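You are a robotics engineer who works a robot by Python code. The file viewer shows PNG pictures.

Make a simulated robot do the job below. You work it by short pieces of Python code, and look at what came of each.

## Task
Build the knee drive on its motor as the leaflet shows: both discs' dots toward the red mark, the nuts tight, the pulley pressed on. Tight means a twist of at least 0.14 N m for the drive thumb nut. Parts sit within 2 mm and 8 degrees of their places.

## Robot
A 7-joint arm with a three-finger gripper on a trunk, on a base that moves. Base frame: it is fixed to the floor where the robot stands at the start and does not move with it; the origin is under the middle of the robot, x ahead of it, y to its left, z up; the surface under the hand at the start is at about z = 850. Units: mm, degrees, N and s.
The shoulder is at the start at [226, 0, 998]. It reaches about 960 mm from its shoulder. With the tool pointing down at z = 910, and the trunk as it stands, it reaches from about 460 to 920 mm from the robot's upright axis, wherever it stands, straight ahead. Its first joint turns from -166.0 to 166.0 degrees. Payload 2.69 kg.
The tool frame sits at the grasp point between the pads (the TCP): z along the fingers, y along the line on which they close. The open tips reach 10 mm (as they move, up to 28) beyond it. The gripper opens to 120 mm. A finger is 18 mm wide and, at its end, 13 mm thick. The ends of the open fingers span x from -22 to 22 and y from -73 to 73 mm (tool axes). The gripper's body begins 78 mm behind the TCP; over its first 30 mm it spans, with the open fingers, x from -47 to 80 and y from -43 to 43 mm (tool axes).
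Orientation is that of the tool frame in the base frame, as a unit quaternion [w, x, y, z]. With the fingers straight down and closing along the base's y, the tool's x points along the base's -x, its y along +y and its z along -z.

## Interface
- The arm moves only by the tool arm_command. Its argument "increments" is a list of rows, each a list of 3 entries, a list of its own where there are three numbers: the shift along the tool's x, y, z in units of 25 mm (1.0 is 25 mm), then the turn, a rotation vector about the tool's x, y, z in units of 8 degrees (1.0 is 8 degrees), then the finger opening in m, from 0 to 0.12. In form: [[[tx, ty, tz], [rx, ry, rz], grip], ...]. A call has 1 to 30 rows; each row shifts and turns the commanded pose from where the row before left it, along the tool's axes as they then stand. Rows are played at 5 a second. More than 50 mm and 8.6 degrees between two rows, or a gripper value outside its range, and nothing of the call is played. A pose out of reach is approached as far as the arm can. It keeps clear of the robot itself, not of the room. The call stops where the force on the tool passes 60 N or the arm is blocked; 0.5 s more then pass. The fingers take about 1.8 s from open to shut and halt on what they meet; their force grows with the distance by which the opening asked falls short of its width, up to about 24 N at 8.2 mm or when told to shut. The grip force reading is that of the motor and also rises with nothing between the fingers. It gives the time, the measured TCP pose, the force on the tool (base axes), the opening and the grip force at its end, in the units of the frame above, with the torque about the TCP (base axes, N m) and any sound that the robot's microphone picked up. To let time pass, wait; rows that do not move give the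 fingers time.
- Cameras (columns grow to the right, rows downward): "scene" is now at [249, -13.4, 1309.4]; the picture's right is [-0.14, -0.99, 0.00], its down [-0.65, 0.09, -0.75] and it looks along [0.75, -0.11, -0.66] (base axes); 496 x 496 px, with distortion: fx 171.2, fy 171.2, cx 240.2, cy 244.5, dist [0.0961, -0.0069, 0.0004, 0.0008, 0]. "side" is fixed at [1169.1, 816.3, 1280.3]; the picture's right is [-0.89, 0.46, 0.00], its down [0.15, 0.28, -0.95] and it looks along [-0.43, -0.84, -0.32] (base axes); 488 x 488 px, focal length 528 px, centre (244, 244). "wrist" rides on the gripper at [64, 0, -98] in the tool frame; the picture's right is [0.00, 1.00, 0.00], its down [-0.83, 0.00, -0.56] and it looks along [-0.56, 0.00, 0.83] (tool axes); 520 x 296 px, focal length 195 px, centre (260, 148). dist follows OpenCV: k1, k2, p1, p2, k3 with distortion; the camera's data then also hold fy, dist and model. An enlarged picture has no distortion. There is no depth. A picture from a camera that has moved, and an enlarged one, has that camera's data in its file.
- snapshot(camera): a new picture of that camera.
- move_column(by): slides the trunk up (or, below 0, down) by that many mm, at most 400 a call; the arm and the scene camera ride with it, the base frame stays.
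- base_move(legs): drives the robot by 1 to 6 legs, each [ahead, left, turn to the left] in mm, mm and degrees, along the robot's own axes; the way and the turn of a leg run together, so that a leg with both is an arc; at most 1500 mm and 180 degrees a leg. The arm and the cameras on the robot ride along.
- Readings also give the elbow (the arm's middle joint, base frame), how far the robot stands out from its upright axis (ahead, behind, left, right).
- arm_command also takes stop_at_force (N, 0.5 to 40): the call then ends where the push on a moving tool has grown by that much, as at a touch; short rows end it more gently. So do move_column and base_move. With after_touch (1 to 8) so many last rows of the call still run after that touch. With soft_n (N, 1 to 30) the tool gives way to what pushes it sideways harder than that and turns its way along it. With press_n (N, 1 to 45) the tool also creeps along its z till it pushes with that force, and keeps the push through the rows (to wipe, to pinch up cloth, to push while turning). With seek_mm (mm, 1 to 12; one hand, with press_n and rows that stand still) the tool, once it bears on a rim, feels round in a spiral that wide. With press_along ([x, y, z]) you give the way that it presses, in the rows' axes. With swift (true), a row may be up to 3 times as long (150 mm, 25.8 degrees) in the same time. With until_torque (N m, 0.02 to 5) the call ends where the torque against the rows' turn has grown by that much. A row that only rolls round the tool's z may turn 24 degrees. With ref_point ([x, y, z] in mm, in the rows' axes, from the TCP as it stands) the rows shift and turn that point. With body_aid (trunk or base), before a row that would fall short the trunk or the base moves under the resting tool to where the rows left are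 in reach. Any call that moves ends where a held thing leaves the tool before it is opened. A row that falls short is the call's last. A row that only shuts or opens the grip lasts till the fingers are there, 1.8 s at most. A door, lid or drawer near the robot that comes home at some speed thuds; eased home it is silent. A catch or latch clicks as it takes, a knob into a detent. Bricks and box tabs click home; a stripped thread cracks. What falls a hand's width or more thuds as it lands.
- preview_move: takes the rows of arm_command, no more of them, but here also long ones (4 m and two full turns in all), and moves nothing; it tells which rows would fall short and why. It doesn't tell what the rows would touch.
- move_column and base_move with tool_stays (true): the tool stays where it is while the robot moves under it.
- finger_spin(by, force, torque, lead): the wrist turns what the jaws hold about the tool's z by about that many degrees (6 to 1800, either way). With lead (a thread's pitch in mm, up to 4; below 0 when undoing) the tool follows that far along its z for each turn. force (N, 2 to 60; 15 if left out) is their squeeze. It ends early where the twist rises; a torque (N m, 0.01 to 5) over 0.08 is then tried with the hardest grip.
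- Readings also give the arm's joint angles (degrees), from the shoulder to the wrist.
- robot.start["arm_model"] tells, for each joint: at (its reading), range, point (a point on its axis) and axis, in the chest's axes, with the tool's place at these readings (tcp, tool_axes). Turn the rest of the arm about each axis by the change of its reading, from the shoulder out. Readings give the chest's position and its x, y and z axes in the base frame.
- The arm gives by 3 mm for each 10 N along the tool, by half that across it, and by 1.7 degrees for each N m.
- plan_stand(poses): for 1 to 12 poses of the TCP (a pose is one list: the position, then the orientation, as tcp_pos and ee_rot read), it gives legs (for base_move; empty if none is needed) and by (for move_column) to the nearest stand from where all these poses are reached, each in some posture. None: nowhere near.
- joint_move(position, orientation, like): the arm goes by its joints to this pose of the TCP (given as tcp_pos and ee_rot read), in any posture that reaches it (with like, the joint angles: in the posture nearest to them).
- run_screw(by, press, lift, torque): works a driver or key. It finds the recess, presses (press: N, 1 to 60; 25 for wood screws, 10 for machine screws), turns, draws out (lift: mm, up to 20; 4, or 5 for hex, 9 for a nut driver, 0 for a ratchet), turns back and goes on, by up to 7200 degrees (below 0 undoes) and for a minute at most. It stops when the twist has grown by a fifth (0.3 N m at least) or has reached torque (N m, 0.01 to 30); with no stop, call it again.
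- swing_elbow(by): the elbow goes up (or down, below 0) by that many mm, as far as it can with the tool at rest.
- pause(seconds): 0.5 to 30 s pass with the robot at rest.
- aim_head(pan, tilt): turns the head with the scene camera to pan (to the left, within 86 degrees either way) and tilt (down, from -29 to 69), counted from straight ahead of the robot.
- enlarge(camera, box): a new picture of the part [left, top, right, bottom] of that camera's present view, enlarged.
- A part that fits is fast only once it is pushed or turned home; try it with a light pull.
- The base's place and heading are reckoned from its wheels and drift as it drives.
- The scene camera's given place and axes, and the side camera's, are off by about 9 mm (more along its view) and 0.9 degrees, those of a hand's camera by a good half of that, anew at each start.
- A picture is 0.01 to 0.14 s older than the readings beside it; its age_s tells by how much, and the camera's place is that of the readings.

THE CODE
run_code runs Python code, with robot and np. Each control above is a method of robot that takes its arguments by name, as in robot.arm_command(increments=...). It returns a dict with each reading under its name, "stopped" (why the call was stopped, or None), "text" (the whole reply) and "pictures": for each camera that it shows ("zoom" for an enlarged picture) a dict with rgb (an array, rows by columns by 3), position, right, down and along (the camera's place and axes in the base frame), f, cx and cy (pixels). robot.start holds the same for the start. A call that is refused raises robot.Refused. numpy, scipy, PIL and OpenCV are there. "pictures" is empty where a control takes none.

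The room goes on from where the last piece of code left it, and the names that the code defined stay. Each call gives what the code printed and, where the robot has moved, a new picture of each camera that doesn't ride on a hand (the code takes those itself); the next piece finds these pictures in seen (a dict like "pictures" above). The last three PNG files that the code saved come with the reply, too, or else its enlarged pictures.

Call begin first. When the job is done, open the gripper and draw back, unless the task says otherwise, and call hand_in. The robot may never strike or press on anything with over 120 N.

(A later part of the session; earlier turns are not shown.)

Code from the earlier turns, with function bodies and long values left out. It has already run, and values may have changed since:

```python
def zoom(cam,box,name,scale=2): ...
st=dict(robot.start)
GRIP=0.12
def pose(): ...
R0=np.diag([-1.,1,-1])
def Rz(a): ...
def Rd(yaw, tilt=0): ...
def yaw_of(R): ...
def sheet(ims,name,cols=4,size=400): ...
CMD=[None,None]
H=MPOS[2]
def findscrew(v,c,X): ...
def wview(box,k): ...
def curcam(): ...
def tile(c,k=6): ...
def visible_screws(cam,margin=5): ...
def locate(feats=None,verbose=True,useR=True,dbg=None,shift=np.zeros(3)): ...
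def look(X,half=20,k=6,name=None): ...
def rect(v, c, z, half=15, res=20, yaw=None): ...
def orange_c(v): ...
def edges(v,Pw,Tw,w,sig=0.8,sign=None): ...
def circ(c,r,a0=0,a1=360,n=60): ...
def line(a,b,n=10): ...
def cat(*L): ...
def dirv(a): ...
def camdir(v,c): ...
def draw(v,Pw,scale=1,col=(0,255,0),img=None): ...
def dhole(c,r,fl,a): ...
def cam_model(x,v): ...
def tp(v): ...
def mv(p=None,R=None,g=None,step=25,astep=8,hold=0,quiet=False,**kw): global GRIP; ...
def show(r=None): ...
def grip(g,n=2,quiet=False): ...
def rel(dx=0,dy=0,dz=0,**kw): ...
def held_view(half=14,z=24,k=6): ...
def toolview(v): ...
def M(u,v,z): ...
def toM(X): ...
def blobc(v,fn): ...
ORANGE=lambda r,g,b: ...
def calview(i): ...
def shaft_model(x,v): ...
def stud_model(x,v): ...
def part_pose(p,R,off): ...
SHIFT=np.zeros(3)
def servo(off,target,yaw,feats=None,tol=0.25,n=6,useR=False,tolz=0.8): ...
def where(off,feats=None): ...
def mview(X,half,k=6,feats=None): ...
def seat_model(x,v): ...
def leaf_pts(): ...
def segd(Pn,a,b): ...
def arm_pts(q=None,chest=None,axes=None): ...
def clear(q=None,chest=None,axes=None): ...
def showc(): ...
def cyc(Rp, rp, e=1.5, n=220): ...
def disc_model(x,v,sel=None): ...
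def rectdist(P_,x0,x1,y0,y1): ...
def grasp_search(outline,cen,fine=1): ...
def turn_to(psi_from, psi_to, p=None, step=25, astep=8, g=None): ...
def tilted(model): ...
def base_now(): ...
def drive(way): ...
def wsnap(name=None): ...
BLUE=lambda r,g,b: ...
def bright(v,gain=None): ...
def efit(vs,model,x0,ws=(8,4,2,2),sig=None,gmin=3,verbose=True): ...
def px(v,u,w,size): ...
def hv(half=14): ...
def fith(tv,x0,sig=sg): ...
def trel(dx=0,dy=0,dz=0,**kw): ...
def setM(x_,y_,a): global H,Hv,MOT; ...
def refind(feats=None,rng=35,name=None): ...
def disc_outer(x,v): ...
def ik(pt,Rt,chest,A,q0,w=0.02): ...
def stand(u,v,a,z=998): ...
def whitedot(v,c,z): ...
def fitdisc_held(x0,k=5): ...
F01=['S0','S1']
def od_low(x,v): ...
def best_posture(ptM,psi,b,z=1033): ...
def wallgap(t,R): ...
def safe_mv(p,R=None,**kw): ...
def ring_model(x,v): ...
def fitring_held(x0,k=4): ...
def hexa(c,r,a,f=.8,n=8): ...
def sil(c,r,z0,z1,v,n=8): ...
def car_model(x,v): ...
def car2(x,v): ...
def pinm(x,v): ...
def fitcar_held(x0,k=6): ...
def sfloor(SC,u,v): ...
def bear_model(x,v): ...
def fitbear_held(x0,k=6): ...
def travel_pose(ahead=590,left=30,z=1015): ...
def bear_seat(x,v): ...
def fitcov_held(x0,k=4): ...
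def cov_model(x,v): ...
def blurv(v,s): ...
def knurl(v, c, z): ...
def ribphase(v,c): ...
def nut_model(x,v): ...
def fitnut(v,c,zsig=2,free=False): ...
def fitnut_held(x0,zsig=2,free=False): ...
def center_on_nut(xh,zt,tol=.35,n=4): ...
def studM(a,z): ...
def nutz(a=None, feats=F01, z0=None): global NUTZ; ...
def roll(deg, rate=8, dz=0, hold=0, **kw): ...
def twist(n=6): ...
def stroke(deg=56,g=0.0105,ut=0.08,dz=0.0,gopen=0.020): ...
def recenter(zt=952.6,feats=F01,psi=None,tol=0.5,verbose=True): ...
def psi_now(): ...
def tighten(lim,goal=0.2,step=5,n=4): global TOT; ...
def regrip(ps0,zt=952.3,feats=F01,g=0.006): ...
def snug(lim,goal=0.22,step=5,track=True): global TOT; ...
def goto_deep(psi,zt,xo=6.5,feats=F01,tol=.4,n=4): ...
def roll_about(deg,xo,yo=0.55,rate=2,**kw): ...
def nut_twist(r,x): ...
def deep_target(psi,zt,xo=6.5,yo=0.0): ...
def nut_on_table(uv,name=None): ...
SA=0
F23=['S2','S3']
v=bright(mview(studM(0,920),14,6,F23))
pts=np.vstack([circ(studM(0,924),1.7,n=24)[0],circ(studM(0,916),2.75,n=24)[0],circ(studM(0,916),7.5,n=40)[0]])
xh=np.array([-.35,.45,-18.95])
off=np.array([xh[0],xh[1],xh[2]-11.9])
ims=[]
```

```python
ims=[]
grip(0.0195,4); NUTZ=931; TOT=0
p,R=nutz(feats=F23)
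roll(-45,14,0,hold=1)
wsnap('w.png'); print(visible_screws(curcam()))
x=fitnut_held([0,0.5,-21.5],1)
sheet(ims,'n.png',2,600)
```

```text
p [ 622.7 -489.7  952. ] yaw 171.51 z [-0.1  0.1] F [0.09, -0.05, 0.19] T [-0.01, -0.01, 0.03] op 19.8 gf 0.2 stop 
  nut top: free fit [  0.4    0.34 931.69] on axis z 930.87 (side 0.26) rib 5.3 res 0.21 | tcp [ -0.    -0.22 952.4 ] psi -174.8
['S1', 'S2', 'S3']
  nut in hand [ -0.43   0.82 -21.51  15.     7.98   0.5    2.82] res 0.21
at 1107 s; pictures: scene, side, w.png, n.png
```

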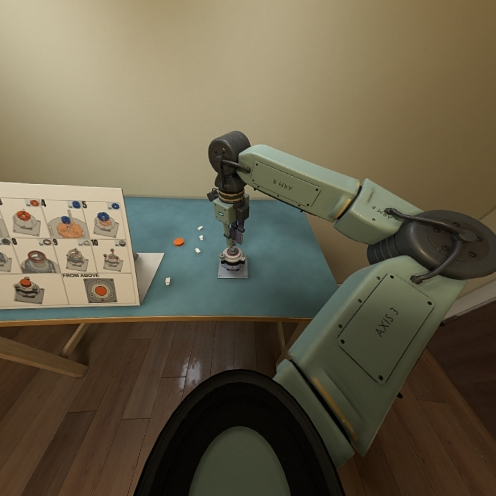

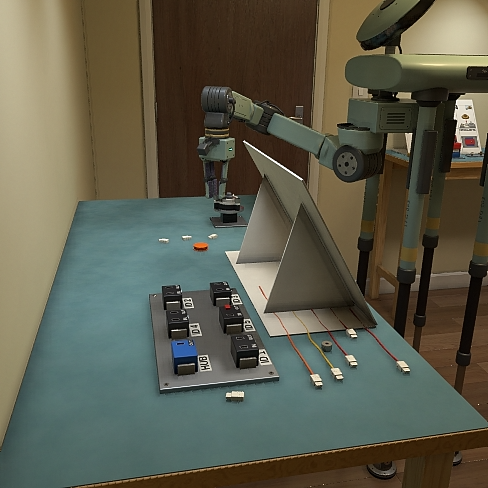

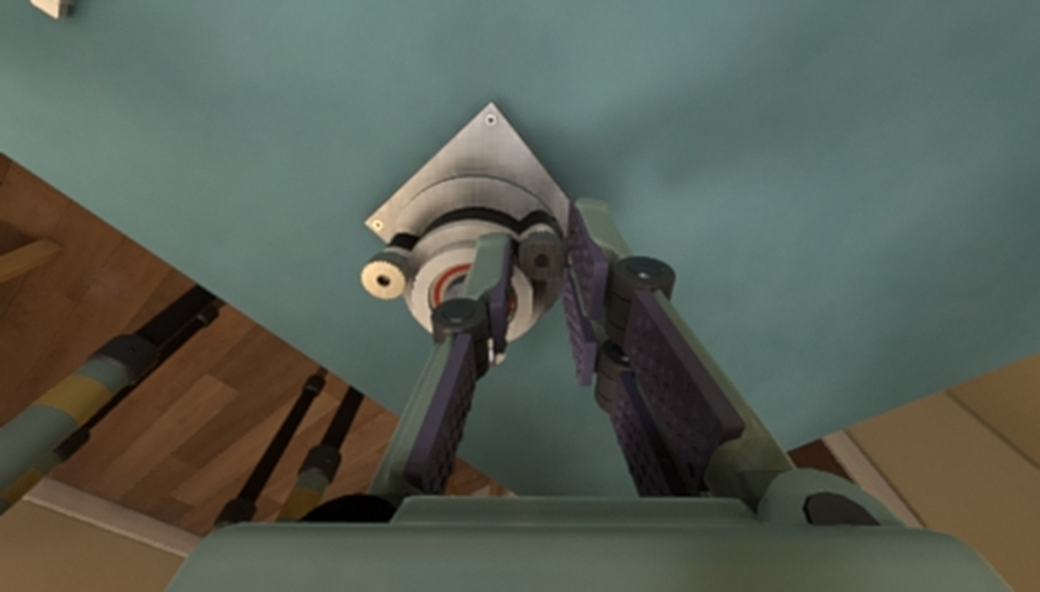

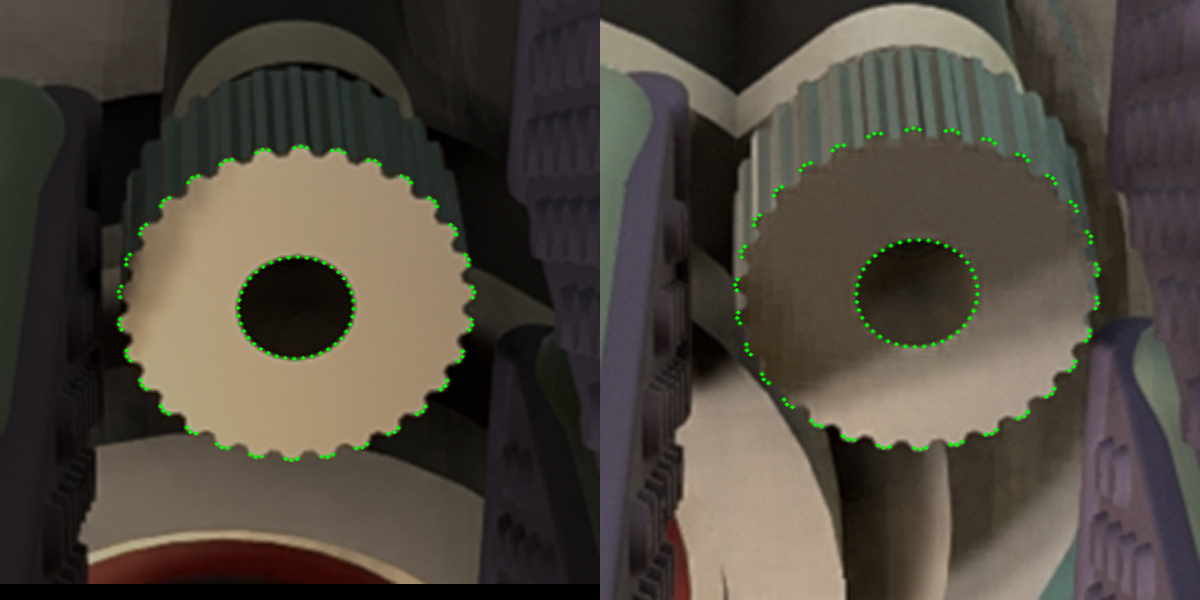

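```python
F12=['S1','S2']; refind(F12,5)
def recenter(zt=952.6,feats=F01,psi=None,tol=0.5,verbose=True,xy=(0.15,0.55)):
    p,R=locate(feats,verbose=False,useR=False,shift=SHIFT)
    Xs=studM(SA,zt)-Rz(yaw_of(R))@np.array([xy[0],xy[1],0]); e=Xs-p
    ey=0 if psi is None else ((H+psi-yaw_of(R)+180)%360-180)
    if verbose: print('   off',np.round(toM(p)-toM(Xs),2),'psi %.1f'%((yaw_of(R)-H+180)%360-180),'tilt',np.round(R[:2,2]*57.3,2))
    if np.linalg.norm(e)>4: raise RuntimeError('large offset')
    if np.hypot(*e[:2])<tol and abs(e[2])<tol and abs(ey)<1.5: return False
    e=e*np.array([.7,.7,.8])
    mv(CMD[0]+e,Rz(ey if abs(ey)>1.5 else 0)@CMD[1],step=5,hold=3,quiet=True)
    return True
ims=[]; recenter(952.6,F12,-130); nutz(feats=F12)
for i in range(8):
    s,d=stroke(dz=0.2); TOT+=d
    if s: break
    recenter(952.6,F12,-130)
    if i==3: nutz(feats=F12)
print('TOT',TOT)
if not s: p,R=nutz(feats=F12)
sheet(ims,'n.png',3,600); zoom('side',[208,175,252,219],'s.png')
```

```text
coarse [ 0.36 -0.12 -0.38 -0.4 ]
  motor [ 588.18 -481.51  -13.53] screw distance 83.8758158329734
   off [-0.76 -0.27  0.02] psi -129.8 tilt [ 0.36 -0.13]
  nut top: free fit [  0.04   0.01 931.01] on axis z 930.95 (side 0.03) rib 5.2 res 0.18 | tcp [  0.19   0.24 952.58] psi -130.0
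  stroke 56 op 15.5 gf 11.8 T [-0.03, -0.01, 0.01] F [-0.7, 0.1, -0.2] 
   off [0.1  0.07 0.48] psi -130.1 tilt [ 0.06 -0.3 ]
  stroke 56 op 16.0 gf 14.7 T [0.03, 0.03, 0.01] F [0.0, 0.6, 0.0] 
   off [ 0.84 -0.41  0.66] psi -130.0 tilt [0.18 0.12]
  stroke 56 op 15.2 gf 11.7 T [-0.03, -0.08, 0.03] F [4.2, -0.1, -0.6] 
   off [-0.47  0.11  0.19] psi -130.2 tilt [ 0.09 -0.21]
  stroke 56 op 15.9 gf 14.9 T [-0.05, -0.01, -0.01] F [0.8, 0.2, 0.0] 
   off [ 0.02 -0.02  1.07] psi -130.2 tilt [0.17 0.03]
  nut top: free fit [  0.09   0.17 930.82] on axis z 930.47 (side 0.02) rib 6.4 res 0.14 | tcp [ -0.54   0.74 952.56] psi -130.1
  stroke 56 op 15.5 gf 11.1 T [-0.06, -0.06, 0.0] F [1.2, 0.5, 0.2] 
   off [0.49 0.39 0.45] psi -131.2 tilt [0.24 0.08]
  stroke 56 op 15.6 gf 11.5 T [-0.04, -0.07, 0.04] F [3.4, 0.0, -0.4] 
   off [-0.71 -0.25  0.35] psi -130.0 tilt [0.29 0.13]
  stroke 56 op 16.0 gf 13.3 T [-0.03, -0.08, 0.02] F [3.4, -0.3, 0.1] 
   off [-0.05  0.11  0.06] psi -130.1 tilt [0.05 0.2 ]
  stroke 56 op 15.3 gf 11.6 T [-0.05, -0.06, 0.01] F [2.8, -0.3, 1.3] 
   off [-0.   -0.    0.59] psi -130.0 tilt [0.34 0.03]
TOT 448.56695822749396
  nut top: free fit [  0.06   0.07 930.14] on axis z 929.97 (side 0.01) rib 9.7 res 0.18 | tcp [ -0.52   0.38 953.5 ] psi -130.1
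at 1154 s; pictures: scene, side, n.png, s.png
```

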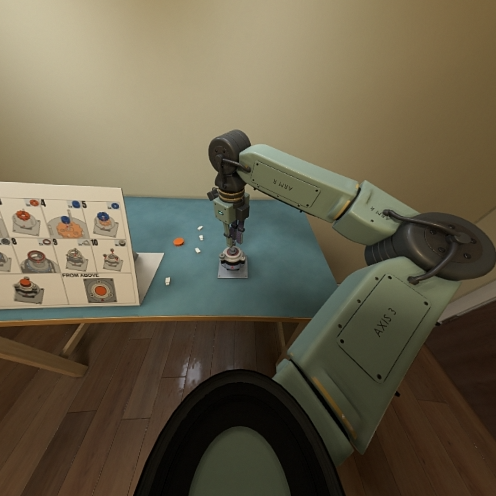

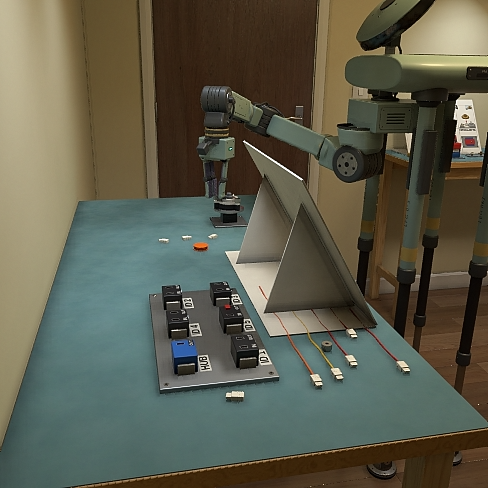

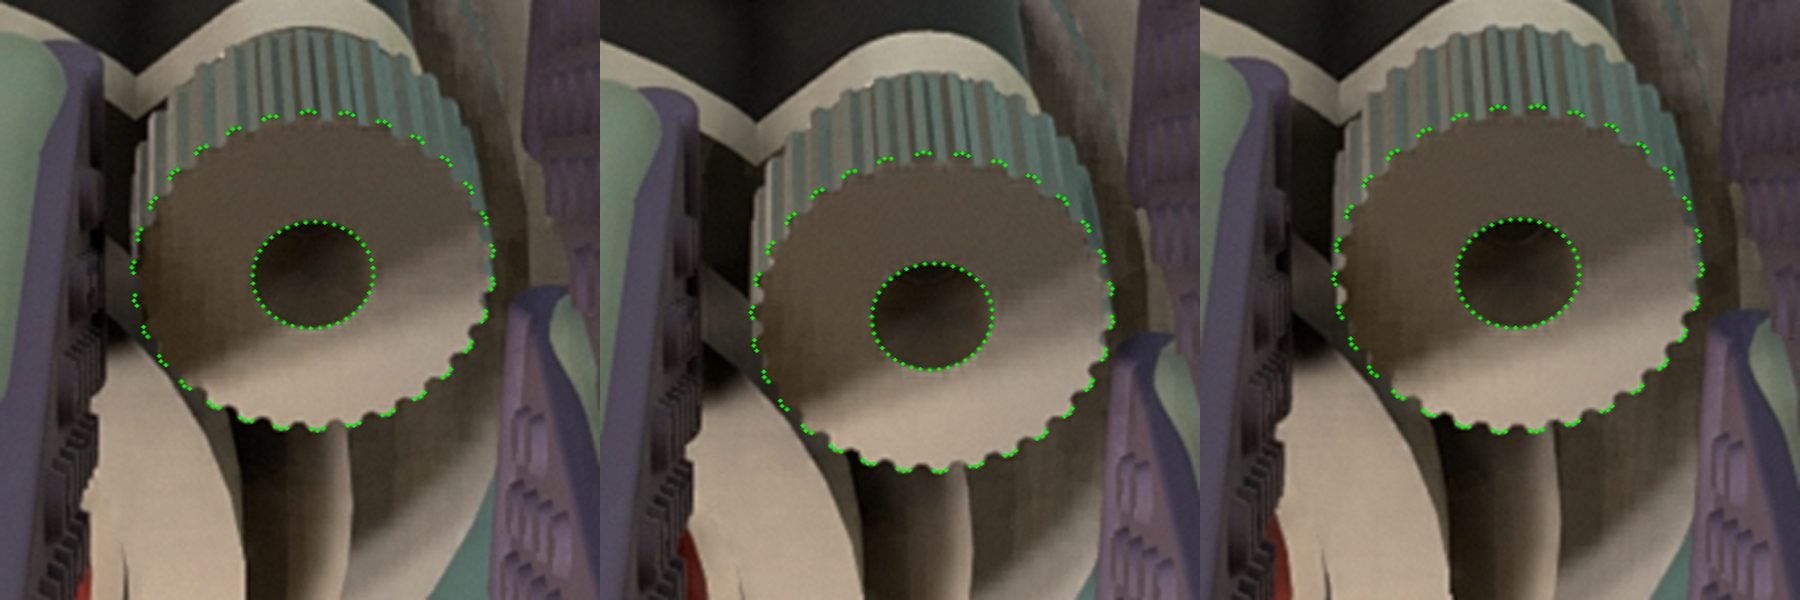

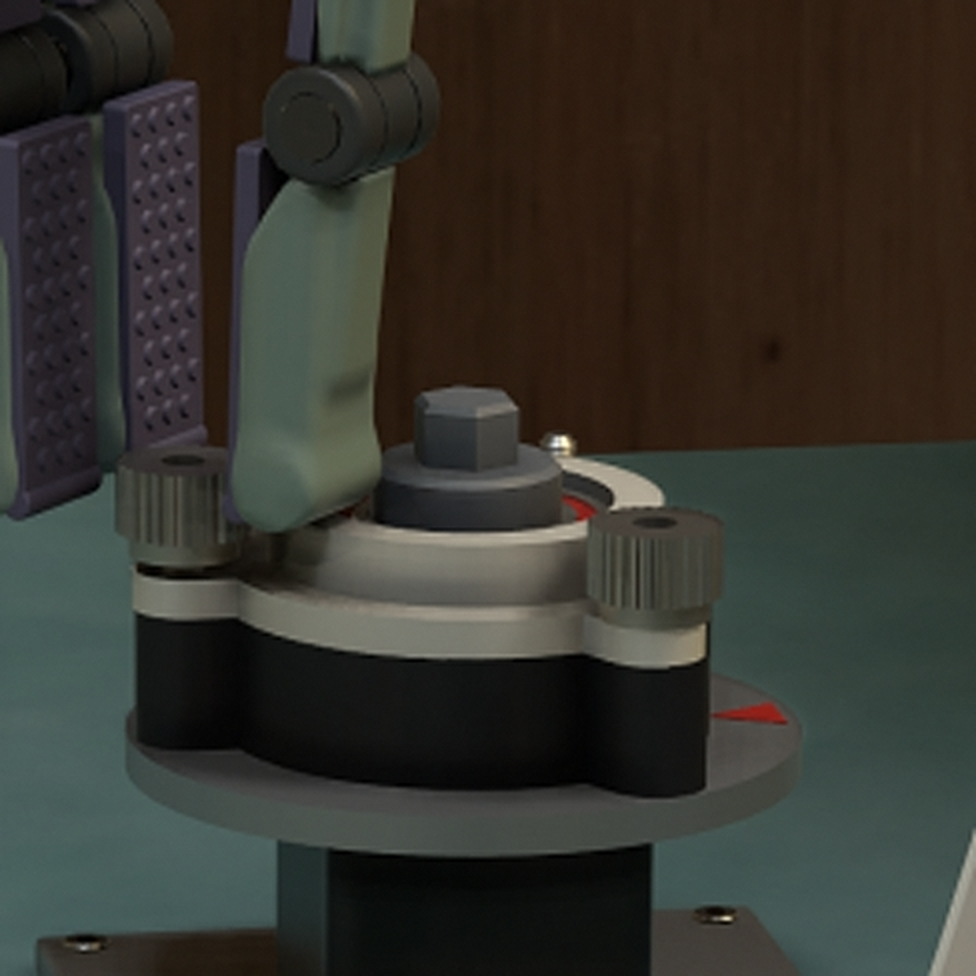

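```python
ims=[]
for i in range(15):
    s,d=stroke(dz=0.2); TOT+=d
    if s: break
    recenter(952.5,F12,-130)
    if i in (4,9): nutz(feats=F12)
print('TOT',TOT)
if not s: p,R=nutz(feats=F12)
sheet(ims,'n.png',3,600); zoom('side',[208,175,252,219],'s.png')
```

```text
stroke 56 op 15.5 gf 14.0 T [0.01, -0.03, -0.01] F [0.8, 0.3, 0.5] 
   off [0.36 0.31 1.02] psi -130.4 tilt [0.16 0.02]
  stroke 56 op 15.4 gf 11.2 T [-0.03, 0.0, 0.03] F [2.9, -0.2, 0.6] 
   off [0.24 0.12 0.68] psi -130.2 tilt [ 0.24 -0.08]
  stroke 56 op 15.9 gf 13.9 T [0.0, -0.07, 0.04] F [3.9, 0.6, 1.3] 
   off [-0.51  0.43  0.84] psi -130.1 tilt [ 0.18 -0.35]
  stroke 56 op 15.6 gf 11.9 T [0.03, 0.0, 0.04] F [0.4, 2.2, 0.3] 
   off [-0.05 -0.18  0.36] psi -130.0 tilt [0.19 0.09]
  stroke 56 op 15.9 gf 13.0 T [0.04, -0.02, 0.02] F [1.3, 3.2, -0.5] 
   off [ 0.04 -0.31  0.43] psi -130.0 tilt [ 0.06 -0.26]
  nut top: free fit [  0.07   0.04 929.53] on axis z 929.39 (side 0.04) rib 9.8 res 0.20 | tcp [ -0.29   0.16 952.92] psi -130.0
  stroke 56 op 15.6 gf 13.9 T [0.03, -0.03, 0.01] F [1.8, 3.5, -0.2] 
   off [ 0.08 -1.04 -0.18] psi -130.1 tilt [ 0.19 -0.02]
  stroke 56 op 16.2 gf 13.9 T [0.01, -0.03, 0.0] F [-0.7, 0.2, 0.6] 
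   off [-0.3   0.37  1.96] psi -130.2 tilt [ 0.27 -0.  ]
  stroke 56 op 15.0 gf 10.9 T [-0.05, 0.0, 0.02] F [0.1, 0.5, -0.4] 
   off [0.08 0.05 0.47] psi -130.0 tilt [0.25 0.01]
  stroke 56 op 15.9 gf 13.7 T [-0.04, -0.06, 0.04] F [3.3, 0.0, 1.1] 
   off [0.23 0.28 0.83] psi -130.2 tilt [ 0.2  -0.29]
  stroke 56 op 15.4 gf 11.7 T [0.0, 0.03, -0.02] F [-0.1, 1.3, 0.4] 
   off [-0.23 -0.69  0.04] psi -130.1 tilt [0.04 0.05]
  nut top: free fit [  0.09   0.03 928.88] on axis z 928.74 (side 0.05) rib 1.8 res 0.21 | tcp [ -0.7    0.88 952.41] psi -130.2
  stroke 56 op 16.1 gf 13.9 T [0.01, -0.1, 0.02] F [3.5, -0.5, 0.2] 
   off [-0.76  0.44  0.53] psi -130.1 tilt [ 0.21 -0.2 ]
  stroke 56 op 15.6 gf 11.4 T [0.03, -0.03, 0.01] F [0.7, -0.3, 0.6] 
   off [0.26 0.16 0.76] psi -130.5 tilt [0.23 0.17]
  stroke 56 op 15.9 gf 14.6 T [-0.02, -0.01, -0.01] F [0.0, 0.5, -0.3] 
   off [-0.14  0.11  0.47] psi -130.0 tilt [ 0.15 -0.06]
  stroke 57 op 15.5 gf 13.9 T [-0.03, -0.05, -0.02] F [2.1, -0.6, -0.3] 
   off [-0.31 -0.19  0.65] psi -130.1 tilt [0.27 0.05]
  stroke 56 op 15.6 gf 13.9 T [0.01, -0.1, 0.02] F [3.1, -1.1, 0.5] 
   off [-0.22  0.07  0.23] psi -130.2 tilt [ 0.24 -0.17]
TOT 1289.9979316802962
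  nut top: free fit [  0.05   0.08 928.48] on axis z 928.30 (side 0.00) rib 2.0 res 0.20 | tcp [ -0.54   0.54 952.73] psi -130.2
at 1244 s; pictures: scene, side, n.png, s.png
```

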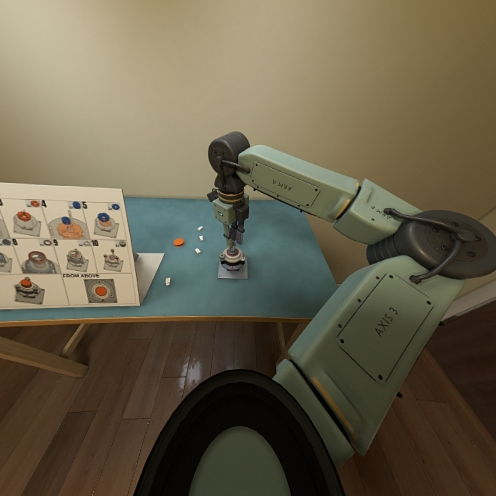

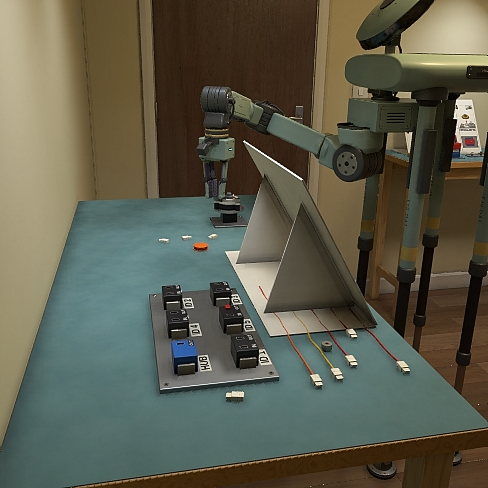

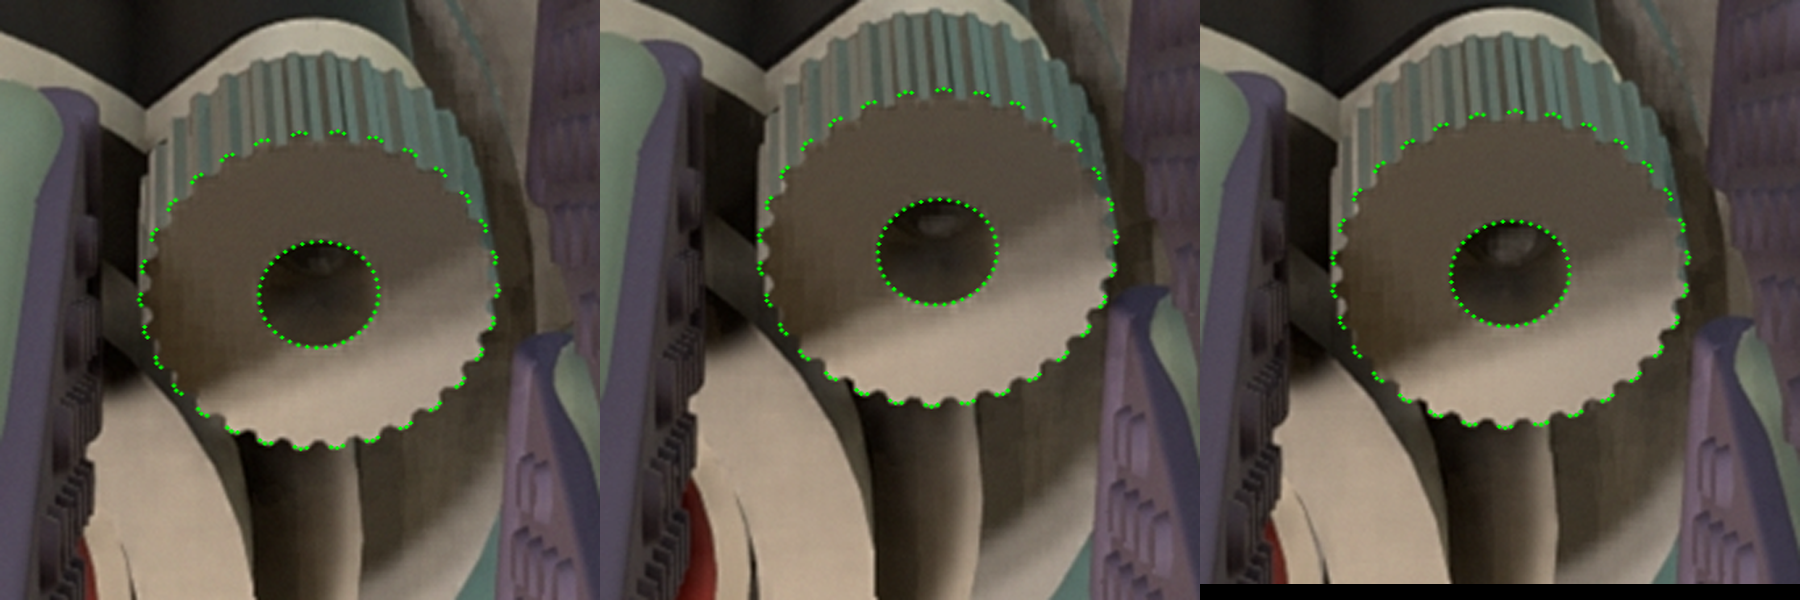

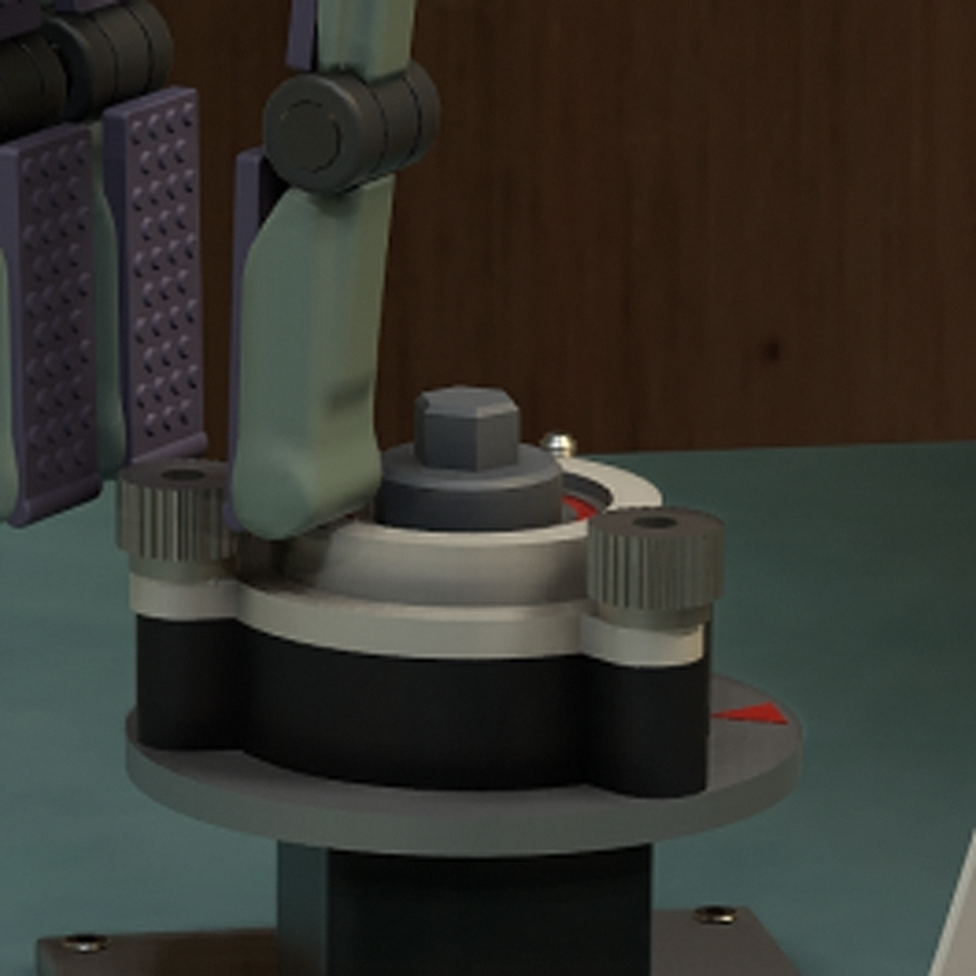

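```python
def firm(ps0,ps1,feats,zt=952.6,step=7,goal=0.24,log=None):
    global TOT
    if GRIP<0.015: grip(0.020,3,True)
    d=(ps0-psi_now()+180)%360-180
    if abs(d)>2: roll(-d,14,0,hold=1)
    for k in range(3):
        if not recenter(zt,feats,ps0,tol=.35,verbose=False,xy=(.35,.55)): break
    grip(0.0,3,True); x=quiet_fit([0.3,0.55,928-zt]); n=int((ps0-ps1)/step+.01); out=[]
    for i in range(n):
        r,d=roll_about(step,x[0],x[1],rate=2.4); t=nut_twist(r,x)
        x2=quiet_fit(x[:3]); sl=(x2[3]-x[3]+2.5)%12-2.5; x=x2; TOT+=d-sl; out.append((t,d,sl))
        print('  psi %.0f TOT %.0f twist %.2f slip %.1f/%.1f'%(psi_now(),TOT,t,sl,d),'F',r['force'],'op',st['opening'],'z %.1f'%x[2])
        if t>goal+.06 or (len(out)>1 and np.mean([o[0] for o in out[-2:]])>goal): print('  goal'); break
    return out
def quiet_fit(x0):
    p,R=pose(); v=bright(look(p+R@R0@np.array(x0[:3]),14,6)); tv=toolview(v)
    x,sc=fitnut(tv,np.array(x0[:3],float),1); ims.append(draw(tv,nut_model(x,tv)[0],2)); return x
ims=[]
for i in range(2):
    s,d=stroke(dz=0.2); TOT+=d
    if s: break
    recenter(952.5,F12,-130)
if not s: nutz(feats=F12)
o=firm(-130,-186,F12)
sheet(ims[-3:],'n.png',3,600)
```

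```text
stroke 56 op 15.5 gf 13.5 T [0.02, 0.0, 0.04] F [0.6, 1.1, 0.0] 
   off [ 0.2  -0.64  0.86] psi -130.1 tilt [0.18 0.01]
  stroke 56 op 15.6 gf 12.0 T [-0.03, -0.07, 0.08] F [2.3, -0.5, -0.3] 
   off [0.24 1.07 1.12] psi -130.2 tilt [0.4  0.03]
  nut top: free fit [  0.03  -0.07 927.89] on axis z 927.97 (side 0.07) rib 0.3 res 0.18 | tcp [ -0.16   0.07 952.41] psi -130.4
  psi -137 TOT 1409 twist 0.07 slip 0.0/6.9 F [0.4, 0.1, -0.8] op 15.7 z -24.0
  psi -144 TOT 1416 twist 0.07 slip 0.1/6.7 F [-0.3, 0.9, 0.1] op 16.2 z -24.0
  psi -151 TOT 1423 twist 0.09 slip 0.1/7.3 F [0.2, 0.5, 0.5] op 16.2 z -23.9
  psi -158 TOT 1430 twist 0.05 slip 0.0/6.8 F [-0.6, -0.7, 0.4] op 16.2 z -23.8
  psi -165 TOT 1437 twist 0.06 slip 0.1/7.1 F [-0.8, -0.2, -0.1] op 16.2 z -23.7
  psi -172 TOT 1444 twist 0.08 slip 0.1/7.1 F [-0.8, -0.3, -0.2] op 16.2 z -23.6
  psi -179 TOT 1450 twist 0.13 slip 0.3/6.7 F [0.5, 0.2, 0.8] op 16.2 z -23.6
  psi 174 TOT 1454 twist 0.03 slip 2.7/7.1 F [-1.3, 1.1, -1.2] op 15.7 z -23.6
at 1267 s; pictures: scene, side, n.png
```

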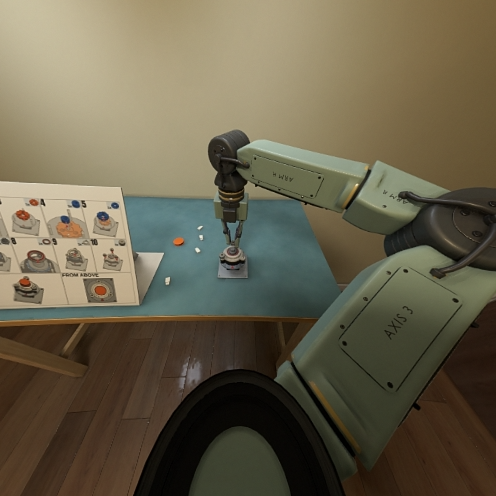

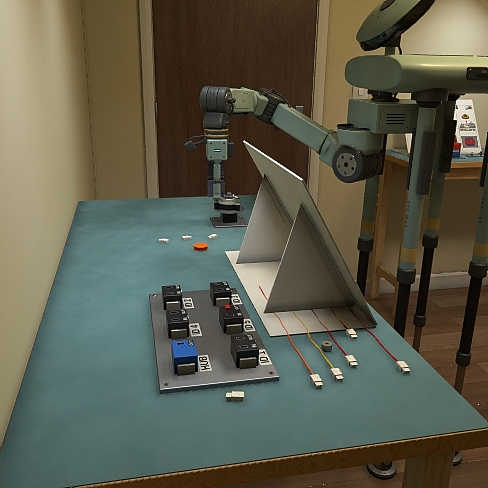

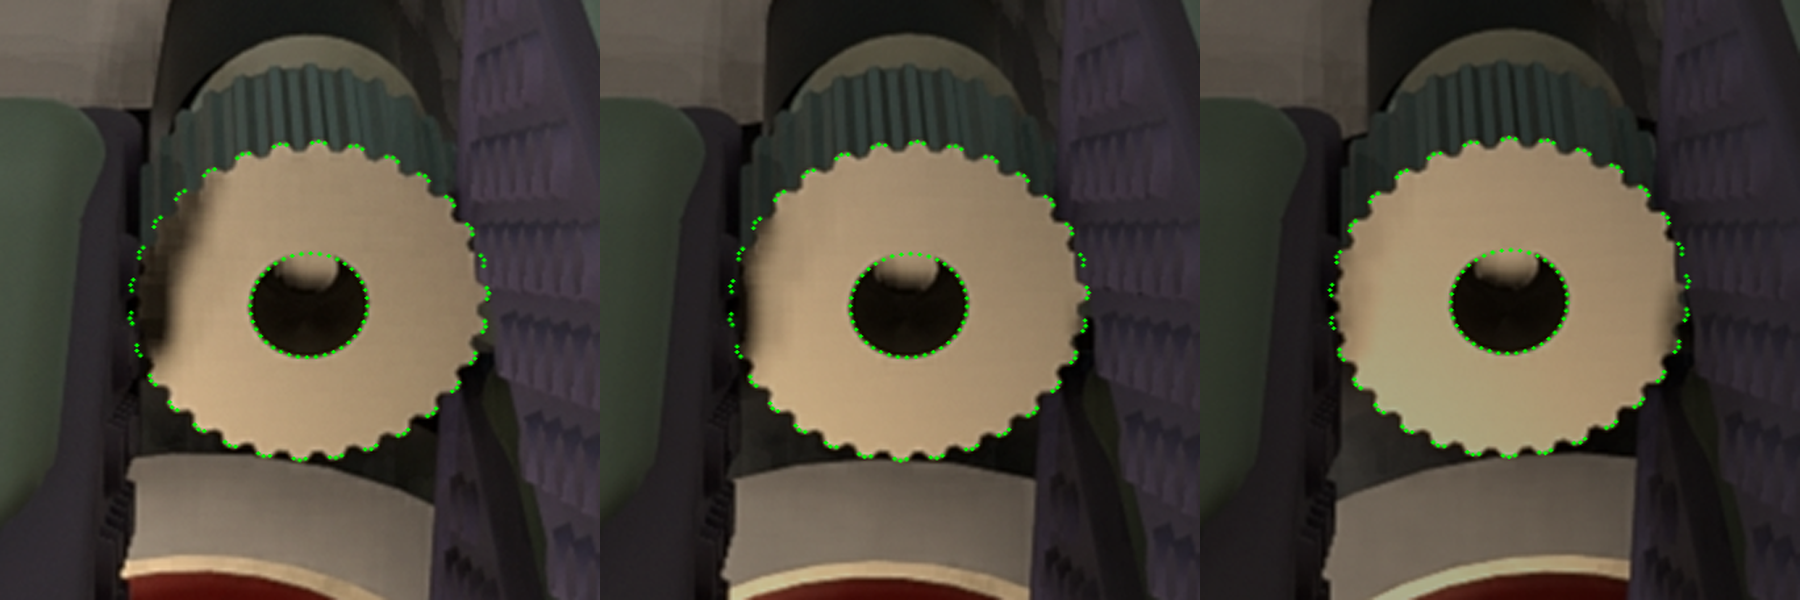

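```python
ims=[]
o=firm(-130,-186,F12,zt=952.8)
o=firm(-130,-186,F12,zt=952.8)
sheet(ims[-3:],'n.png',3,600)
```

```text
psi -137 TOT 1461 twist 0.10 slip 0.1/6.9 F [-0.2, -0.6, -0.3] op 15.2 z -24.6
  psi -144 TOT 1468 twist 0.11 slip 0.2/6.7 F [0.8, 0.1, 0.6] op 15.2 z -24.5
  psi -151 TOT 1475 twist 0.20 slip 0.1/7.2 F [-1.0, -0.1, 0.2] op 15.2 z -24.3
  psi -158 TOT 1482 twist 0.12 slip 0.3/7.0 F [-0.2, 0.1, -0.2] op 15.2 z -24.1
  psi -165 TOT 1489 twist 0.16 slip 0.0/7.1 F [0.2, -0.3, 1.2] op 15.2 z -24.0
  psi -172 TOT 1492 twist 0.21 slip 3.6/7.0 F [0.1, -1.1, 0.6] op 15.2 z -23.7
  psi -179 TOT 1496 twist 0.21 slip 3.0/7.1 F [0.8, -0.9, 0.1] op 15.6 z -23.5
  psi 174 TOT 1502 twist 0.14 slip 1.3/6.7 F [0.0, -0.7, 0.2] op 15.6 z -23.4
  psi -136 TOT 1502 twist 0.11 slip 6.1/6.6 F [-1.0, -1.0, -0.5] op 15.1 z -24.7
  psi -144 TOT 1506 twist 0.19 slip 3.3/7.2 F [-0.1, 0.0, -0.6] op 15.1 z -24.6
  psi -150 TOT 1512 twist 0.16 slip 0.9/6.9 F [0.9, -0.5, 0.0] op 15.6 z -24.4
  psi -157 TOT 1512 twist 0.15 slip 6.5/6.9 F [0.2, -0.6, 0.8] op 15.6 z -24.3
  psi -165 TOT 1513 twist 0.09 slip 6.5/7.2 F [3.4, -1.8, 0.9] op 15.9 z -24.0
  psi -172 TOT 1513 twist 0.07 slip 6.8/7.1 F [0.0, 0.1, -0.3] op 15.8 z -23.9
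  psi -178 TOT 1514 twist 0.09 slip 6.3/6.8 F [0.3, 0.1, 0.4] op 15.2 z -23.7
  psi 175 TOT 1514 twist 0.15 slip 7.1/7.1 F [0.5, 0.0, 0.5] op 15.2 z -23.6
at 1293 s; pictures: scene, side, n.png
```

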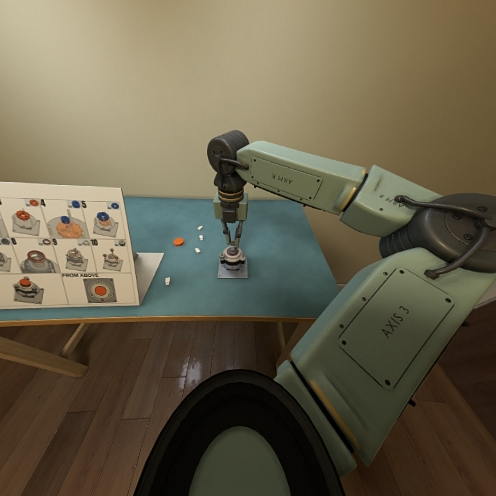

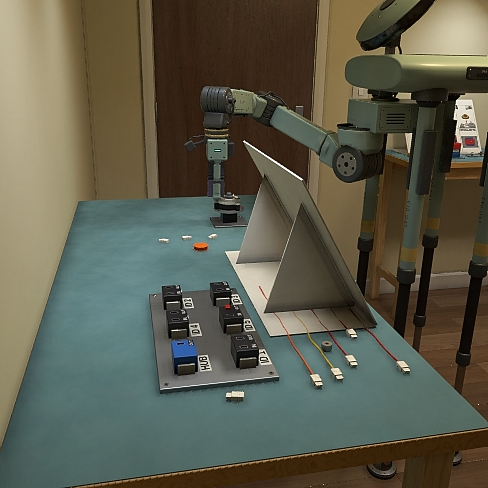

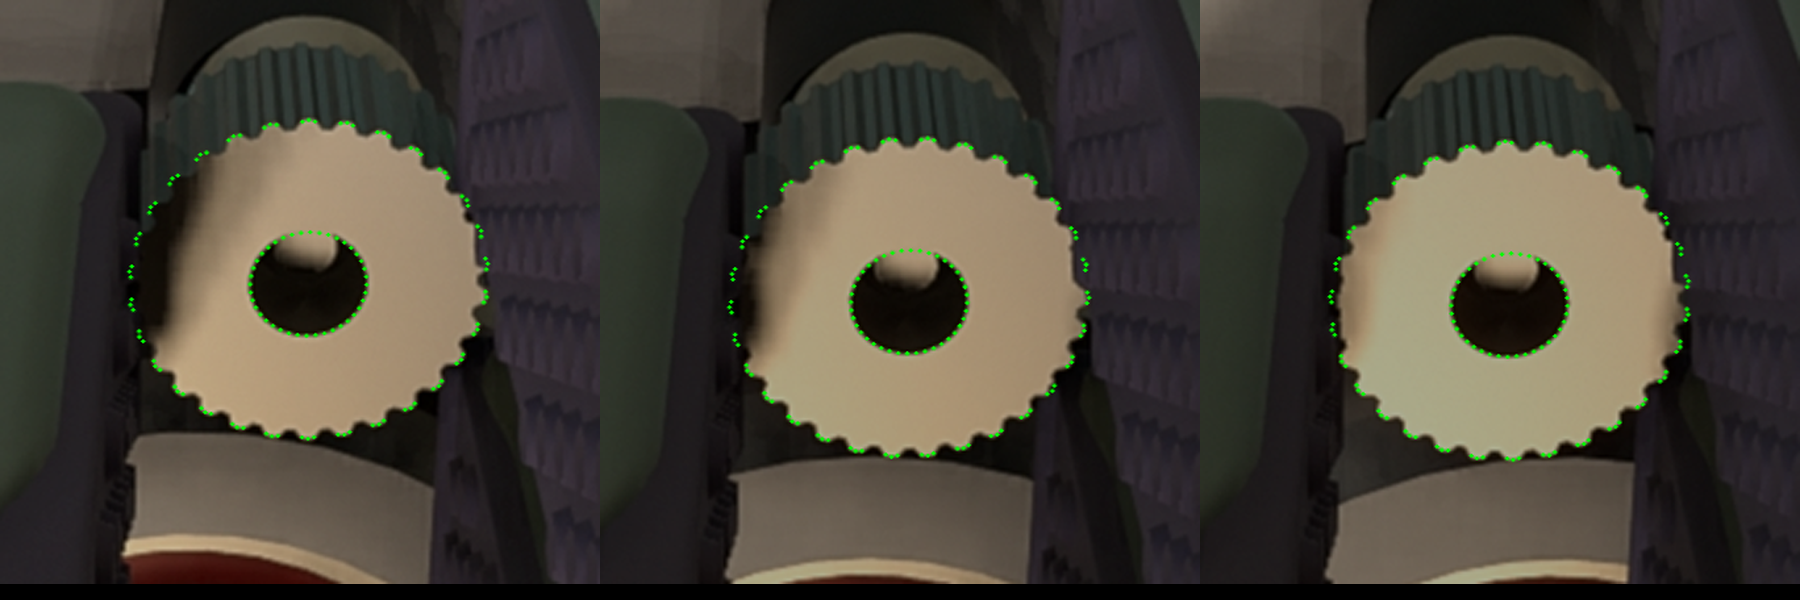

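```python
ims=[]
o=firm(-140,-170,F12,zt=953.0,step=5)
grip(0.020,3,True); roll(-35,14,0,hold=1); nutz(feats=F12)
mv(CMD[0]+[0,0,25],step=8,quiet=True); mv(CMD[0]+[0,0,30],hold=2)
zoom('side',[208,175,252,219],'s.png'); wsnap('w.png')
```

```text
psi -142 TOT 1517 twist 0.00 slip -1.9/1.4 F [-0.5, 0.1, -0.7] op 0.0 z -25.4
  psi -146 TOT 1514 twist 0.01 slip 8.0/4.8 F [-0.9, -0.2, 0.4] op 0.0 z -25.1
  psi -151 TOT 1516 twist -0.03 slip 2.7/5.0 F [-0.6, -0.1, 0.0] op 0.0 z -24.3
  psi -156 TOT 1514 twist -0.03 slip 7.2/5.0 F [0.1, 1.1, -0.2] op 0.0 z -23.7
  psi -162 TOT 1518 twist 0.01 slip 1.2/5.2 F [0.0, 0.6, 0.4] op 0.0 z -23.8
  psi -166 TOT 1524 twist 0.01 slip -1.5/4.9 F [0.9, -0.3, 0.0] op 0.0 z -23.5
  nut top: free fit [  0.33   0.28 928.01] on axis z 927.22 (side 0.11) rib 10.0 res 0.17 | tcp [ -0.02   1.99 954.13] psi -132.1
p [ 623.7 -487.5 1008.1] yaw -145.31 z [ 0.4 -0. ] F [-0.66, -0.44, 0.16] T [-0.02, 0.0, -0.02] op 19.9 gf 0.0 stop
at 1309 s; pictures: scene, side, s.png, w.png
```

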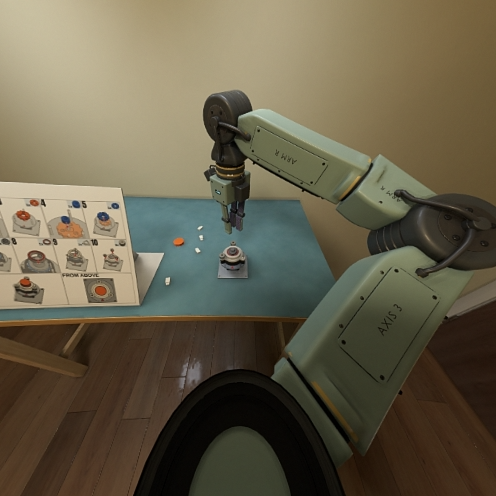

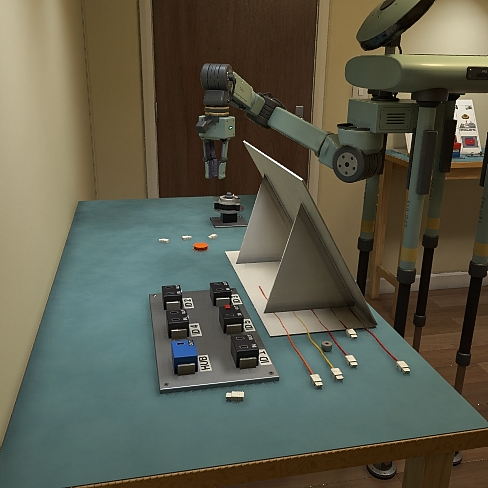

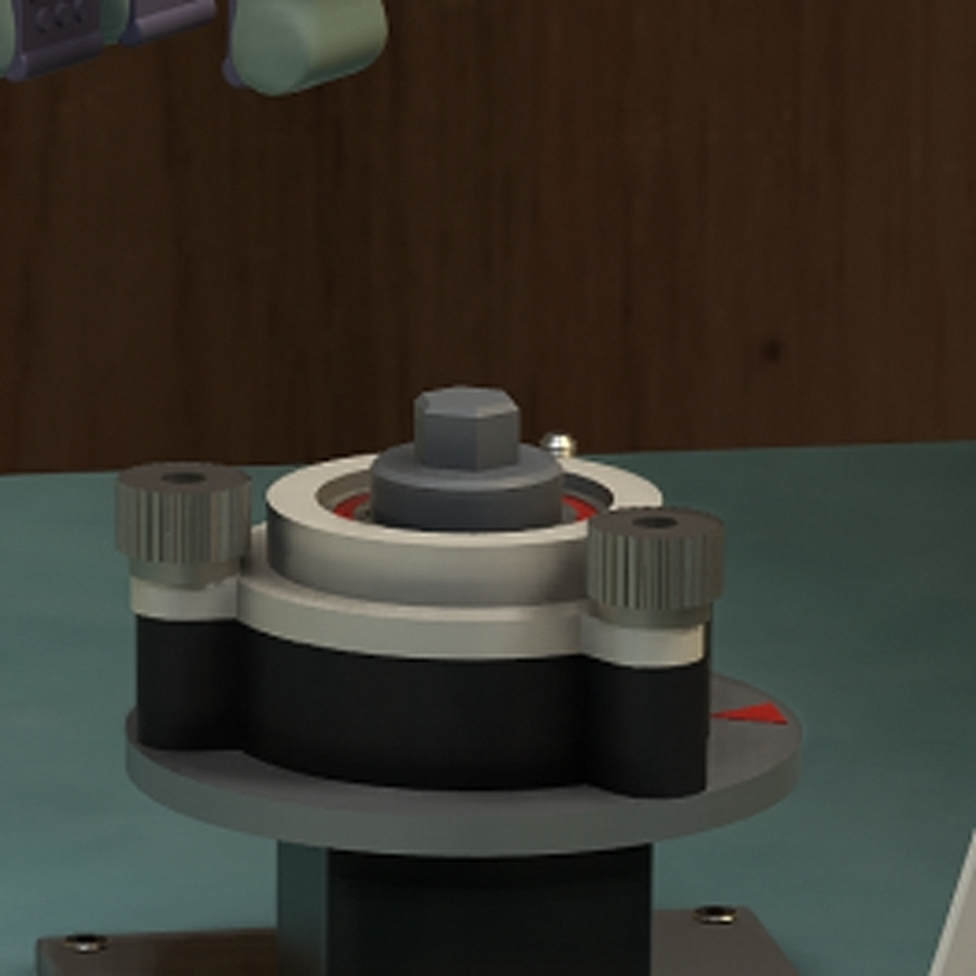

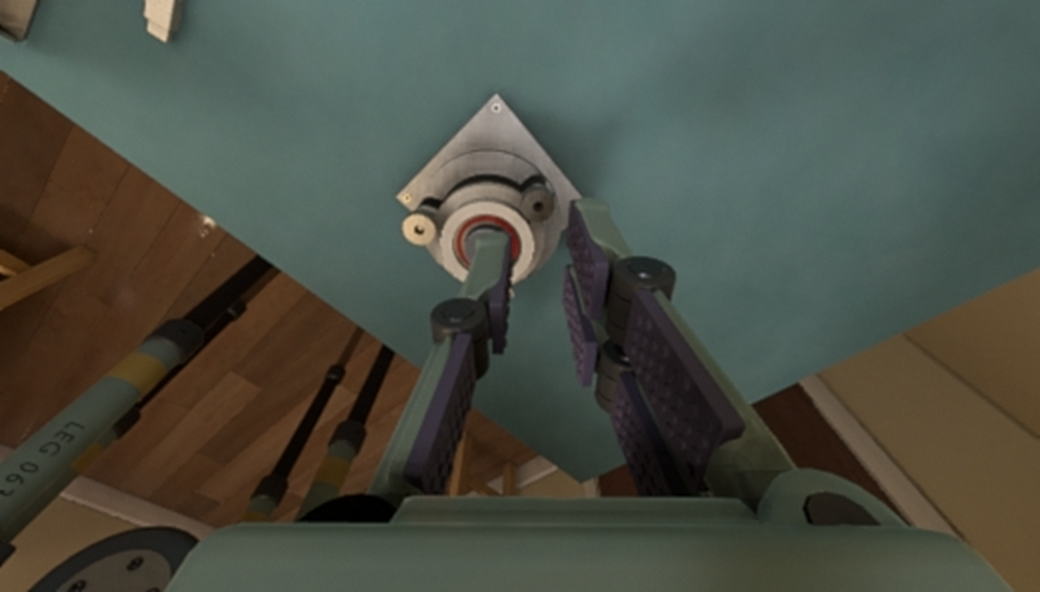

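```python
def deep_check(ps0,ps1,feats,xo=8,step=3.5,goal=.27,g0=0.020):
    global TOT
    goto_deep(ps0,953.8,xo=xo,feats=feats,n=4)
    r=mv(CMD[0]+[0,0,-6.5],step=1.5,hold=2,stop_at_force=4,quiet=True)
    if r['stopped']: return None
    goto_deep(ps0,947.2,xo=xo,feats=feats,n=2,tol=.5)
    grip(0.0,3,True); x=quiet_fit([xo,0,-19.2]); print('  in hand',x[:4],'op',st['opening']); out=[]
    for i in range(int(abs(ps0-ps1)/step+.01)):
        r,d=roll_about(step,x[0],x[1],rate=1.75); t=nut_twist(r,x)
        x2=quiet_fit(x[:3]); sl=(x2[3]-x[3]+3)%12-3; x=x2; TOT+=d-sl; out.append((t,d,sl))
        print('  psi %.0f TOT %.0f twist %.2f slip %.1f/%.1f'%(psi_now(),TOT,t,sl,d),'F',r['force'],'op',st['opening'],'x',x[:3],r['stopped'] or '')
        if t>goal or r['stopped']: break
    return out
TOT=1514; ims=[]
mv(deep_target(-143,965,8),Rd(H-143),step=10,hold=2)
o=deep_check(-143,-168,F12)
sheet(ims[-3:],'n.png',3,600); zoom('side',[208,175,252,219],'s.png')
```

```text
p [ 629.6 -486.7  975.9] yaw -155.87 z [0.1 0. ] F [-0.09, 0.4, -0.41] T [0.0, 0.02, 0.05] op 19.9 gf 0.1 stop 
   err [ -0.91   0.82 -22.51] ey -0.6 tilt [0.19 0.01]
   err [ 0.8  -0.32  0.73] ey -0.6 tilt [0.18 0.03]
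   err [ 0.01  0.38 -0.34] ey -0.6 tilt [ 0.2  -0.06]
   err [0.02 0.21 0.6 ] ey -0.6 tilt [0.23 0.01]
  in hand [  7.74  -0.14 -18.16   8.36] op 16.4
  psi -146 TOT 1515 twist 0.14 slip 2.7/3.3 F [0.8, -1.3, -0.2] op 16.4 x [  8.01  -0.07 -18.1 ] 
  psi -149 TOT 1515 twist 0.17 slip 3.0/3.7 F [0.6, -1.0, 0.1] op 16.4 x [  8.18  -0.04 -18.05] 
  psi -153 TOT 1516 twist 0.22 slip 2.4/3.4 F [1.3, 1.2, 0.3] op 16.7 x [  8.25  -0.1  -18.18] 
  psi -156 TOT 1519 twist 0.17 slip 1.0/3.8 F [0.9, 1.3, -0.3] op 16.7 x [  8.06  -0.11 -18.11] 
  psi -160 TOT 1519 twist 0.19 slip 3.3/3.6 F [-0.4, 0.0, 1.6] op 16.7 x [  7.91  -0.09 -18.07] 
  psi -163 TOT 1520 twist 0.11 slip 3.3/3.4 F [0.2, -0.2, -0.2] op 17.2 x [  8.    -0.1  -18.02] 
  psi -167 TOT 1520 twist 0.14 slip 3.0/3.2 F [-0.5, 0.1, -1.2] op 17.2 x [  8.14  -0.09 -17.96]
at 1321 s; pictures: scene, side, n.png, s.png
```

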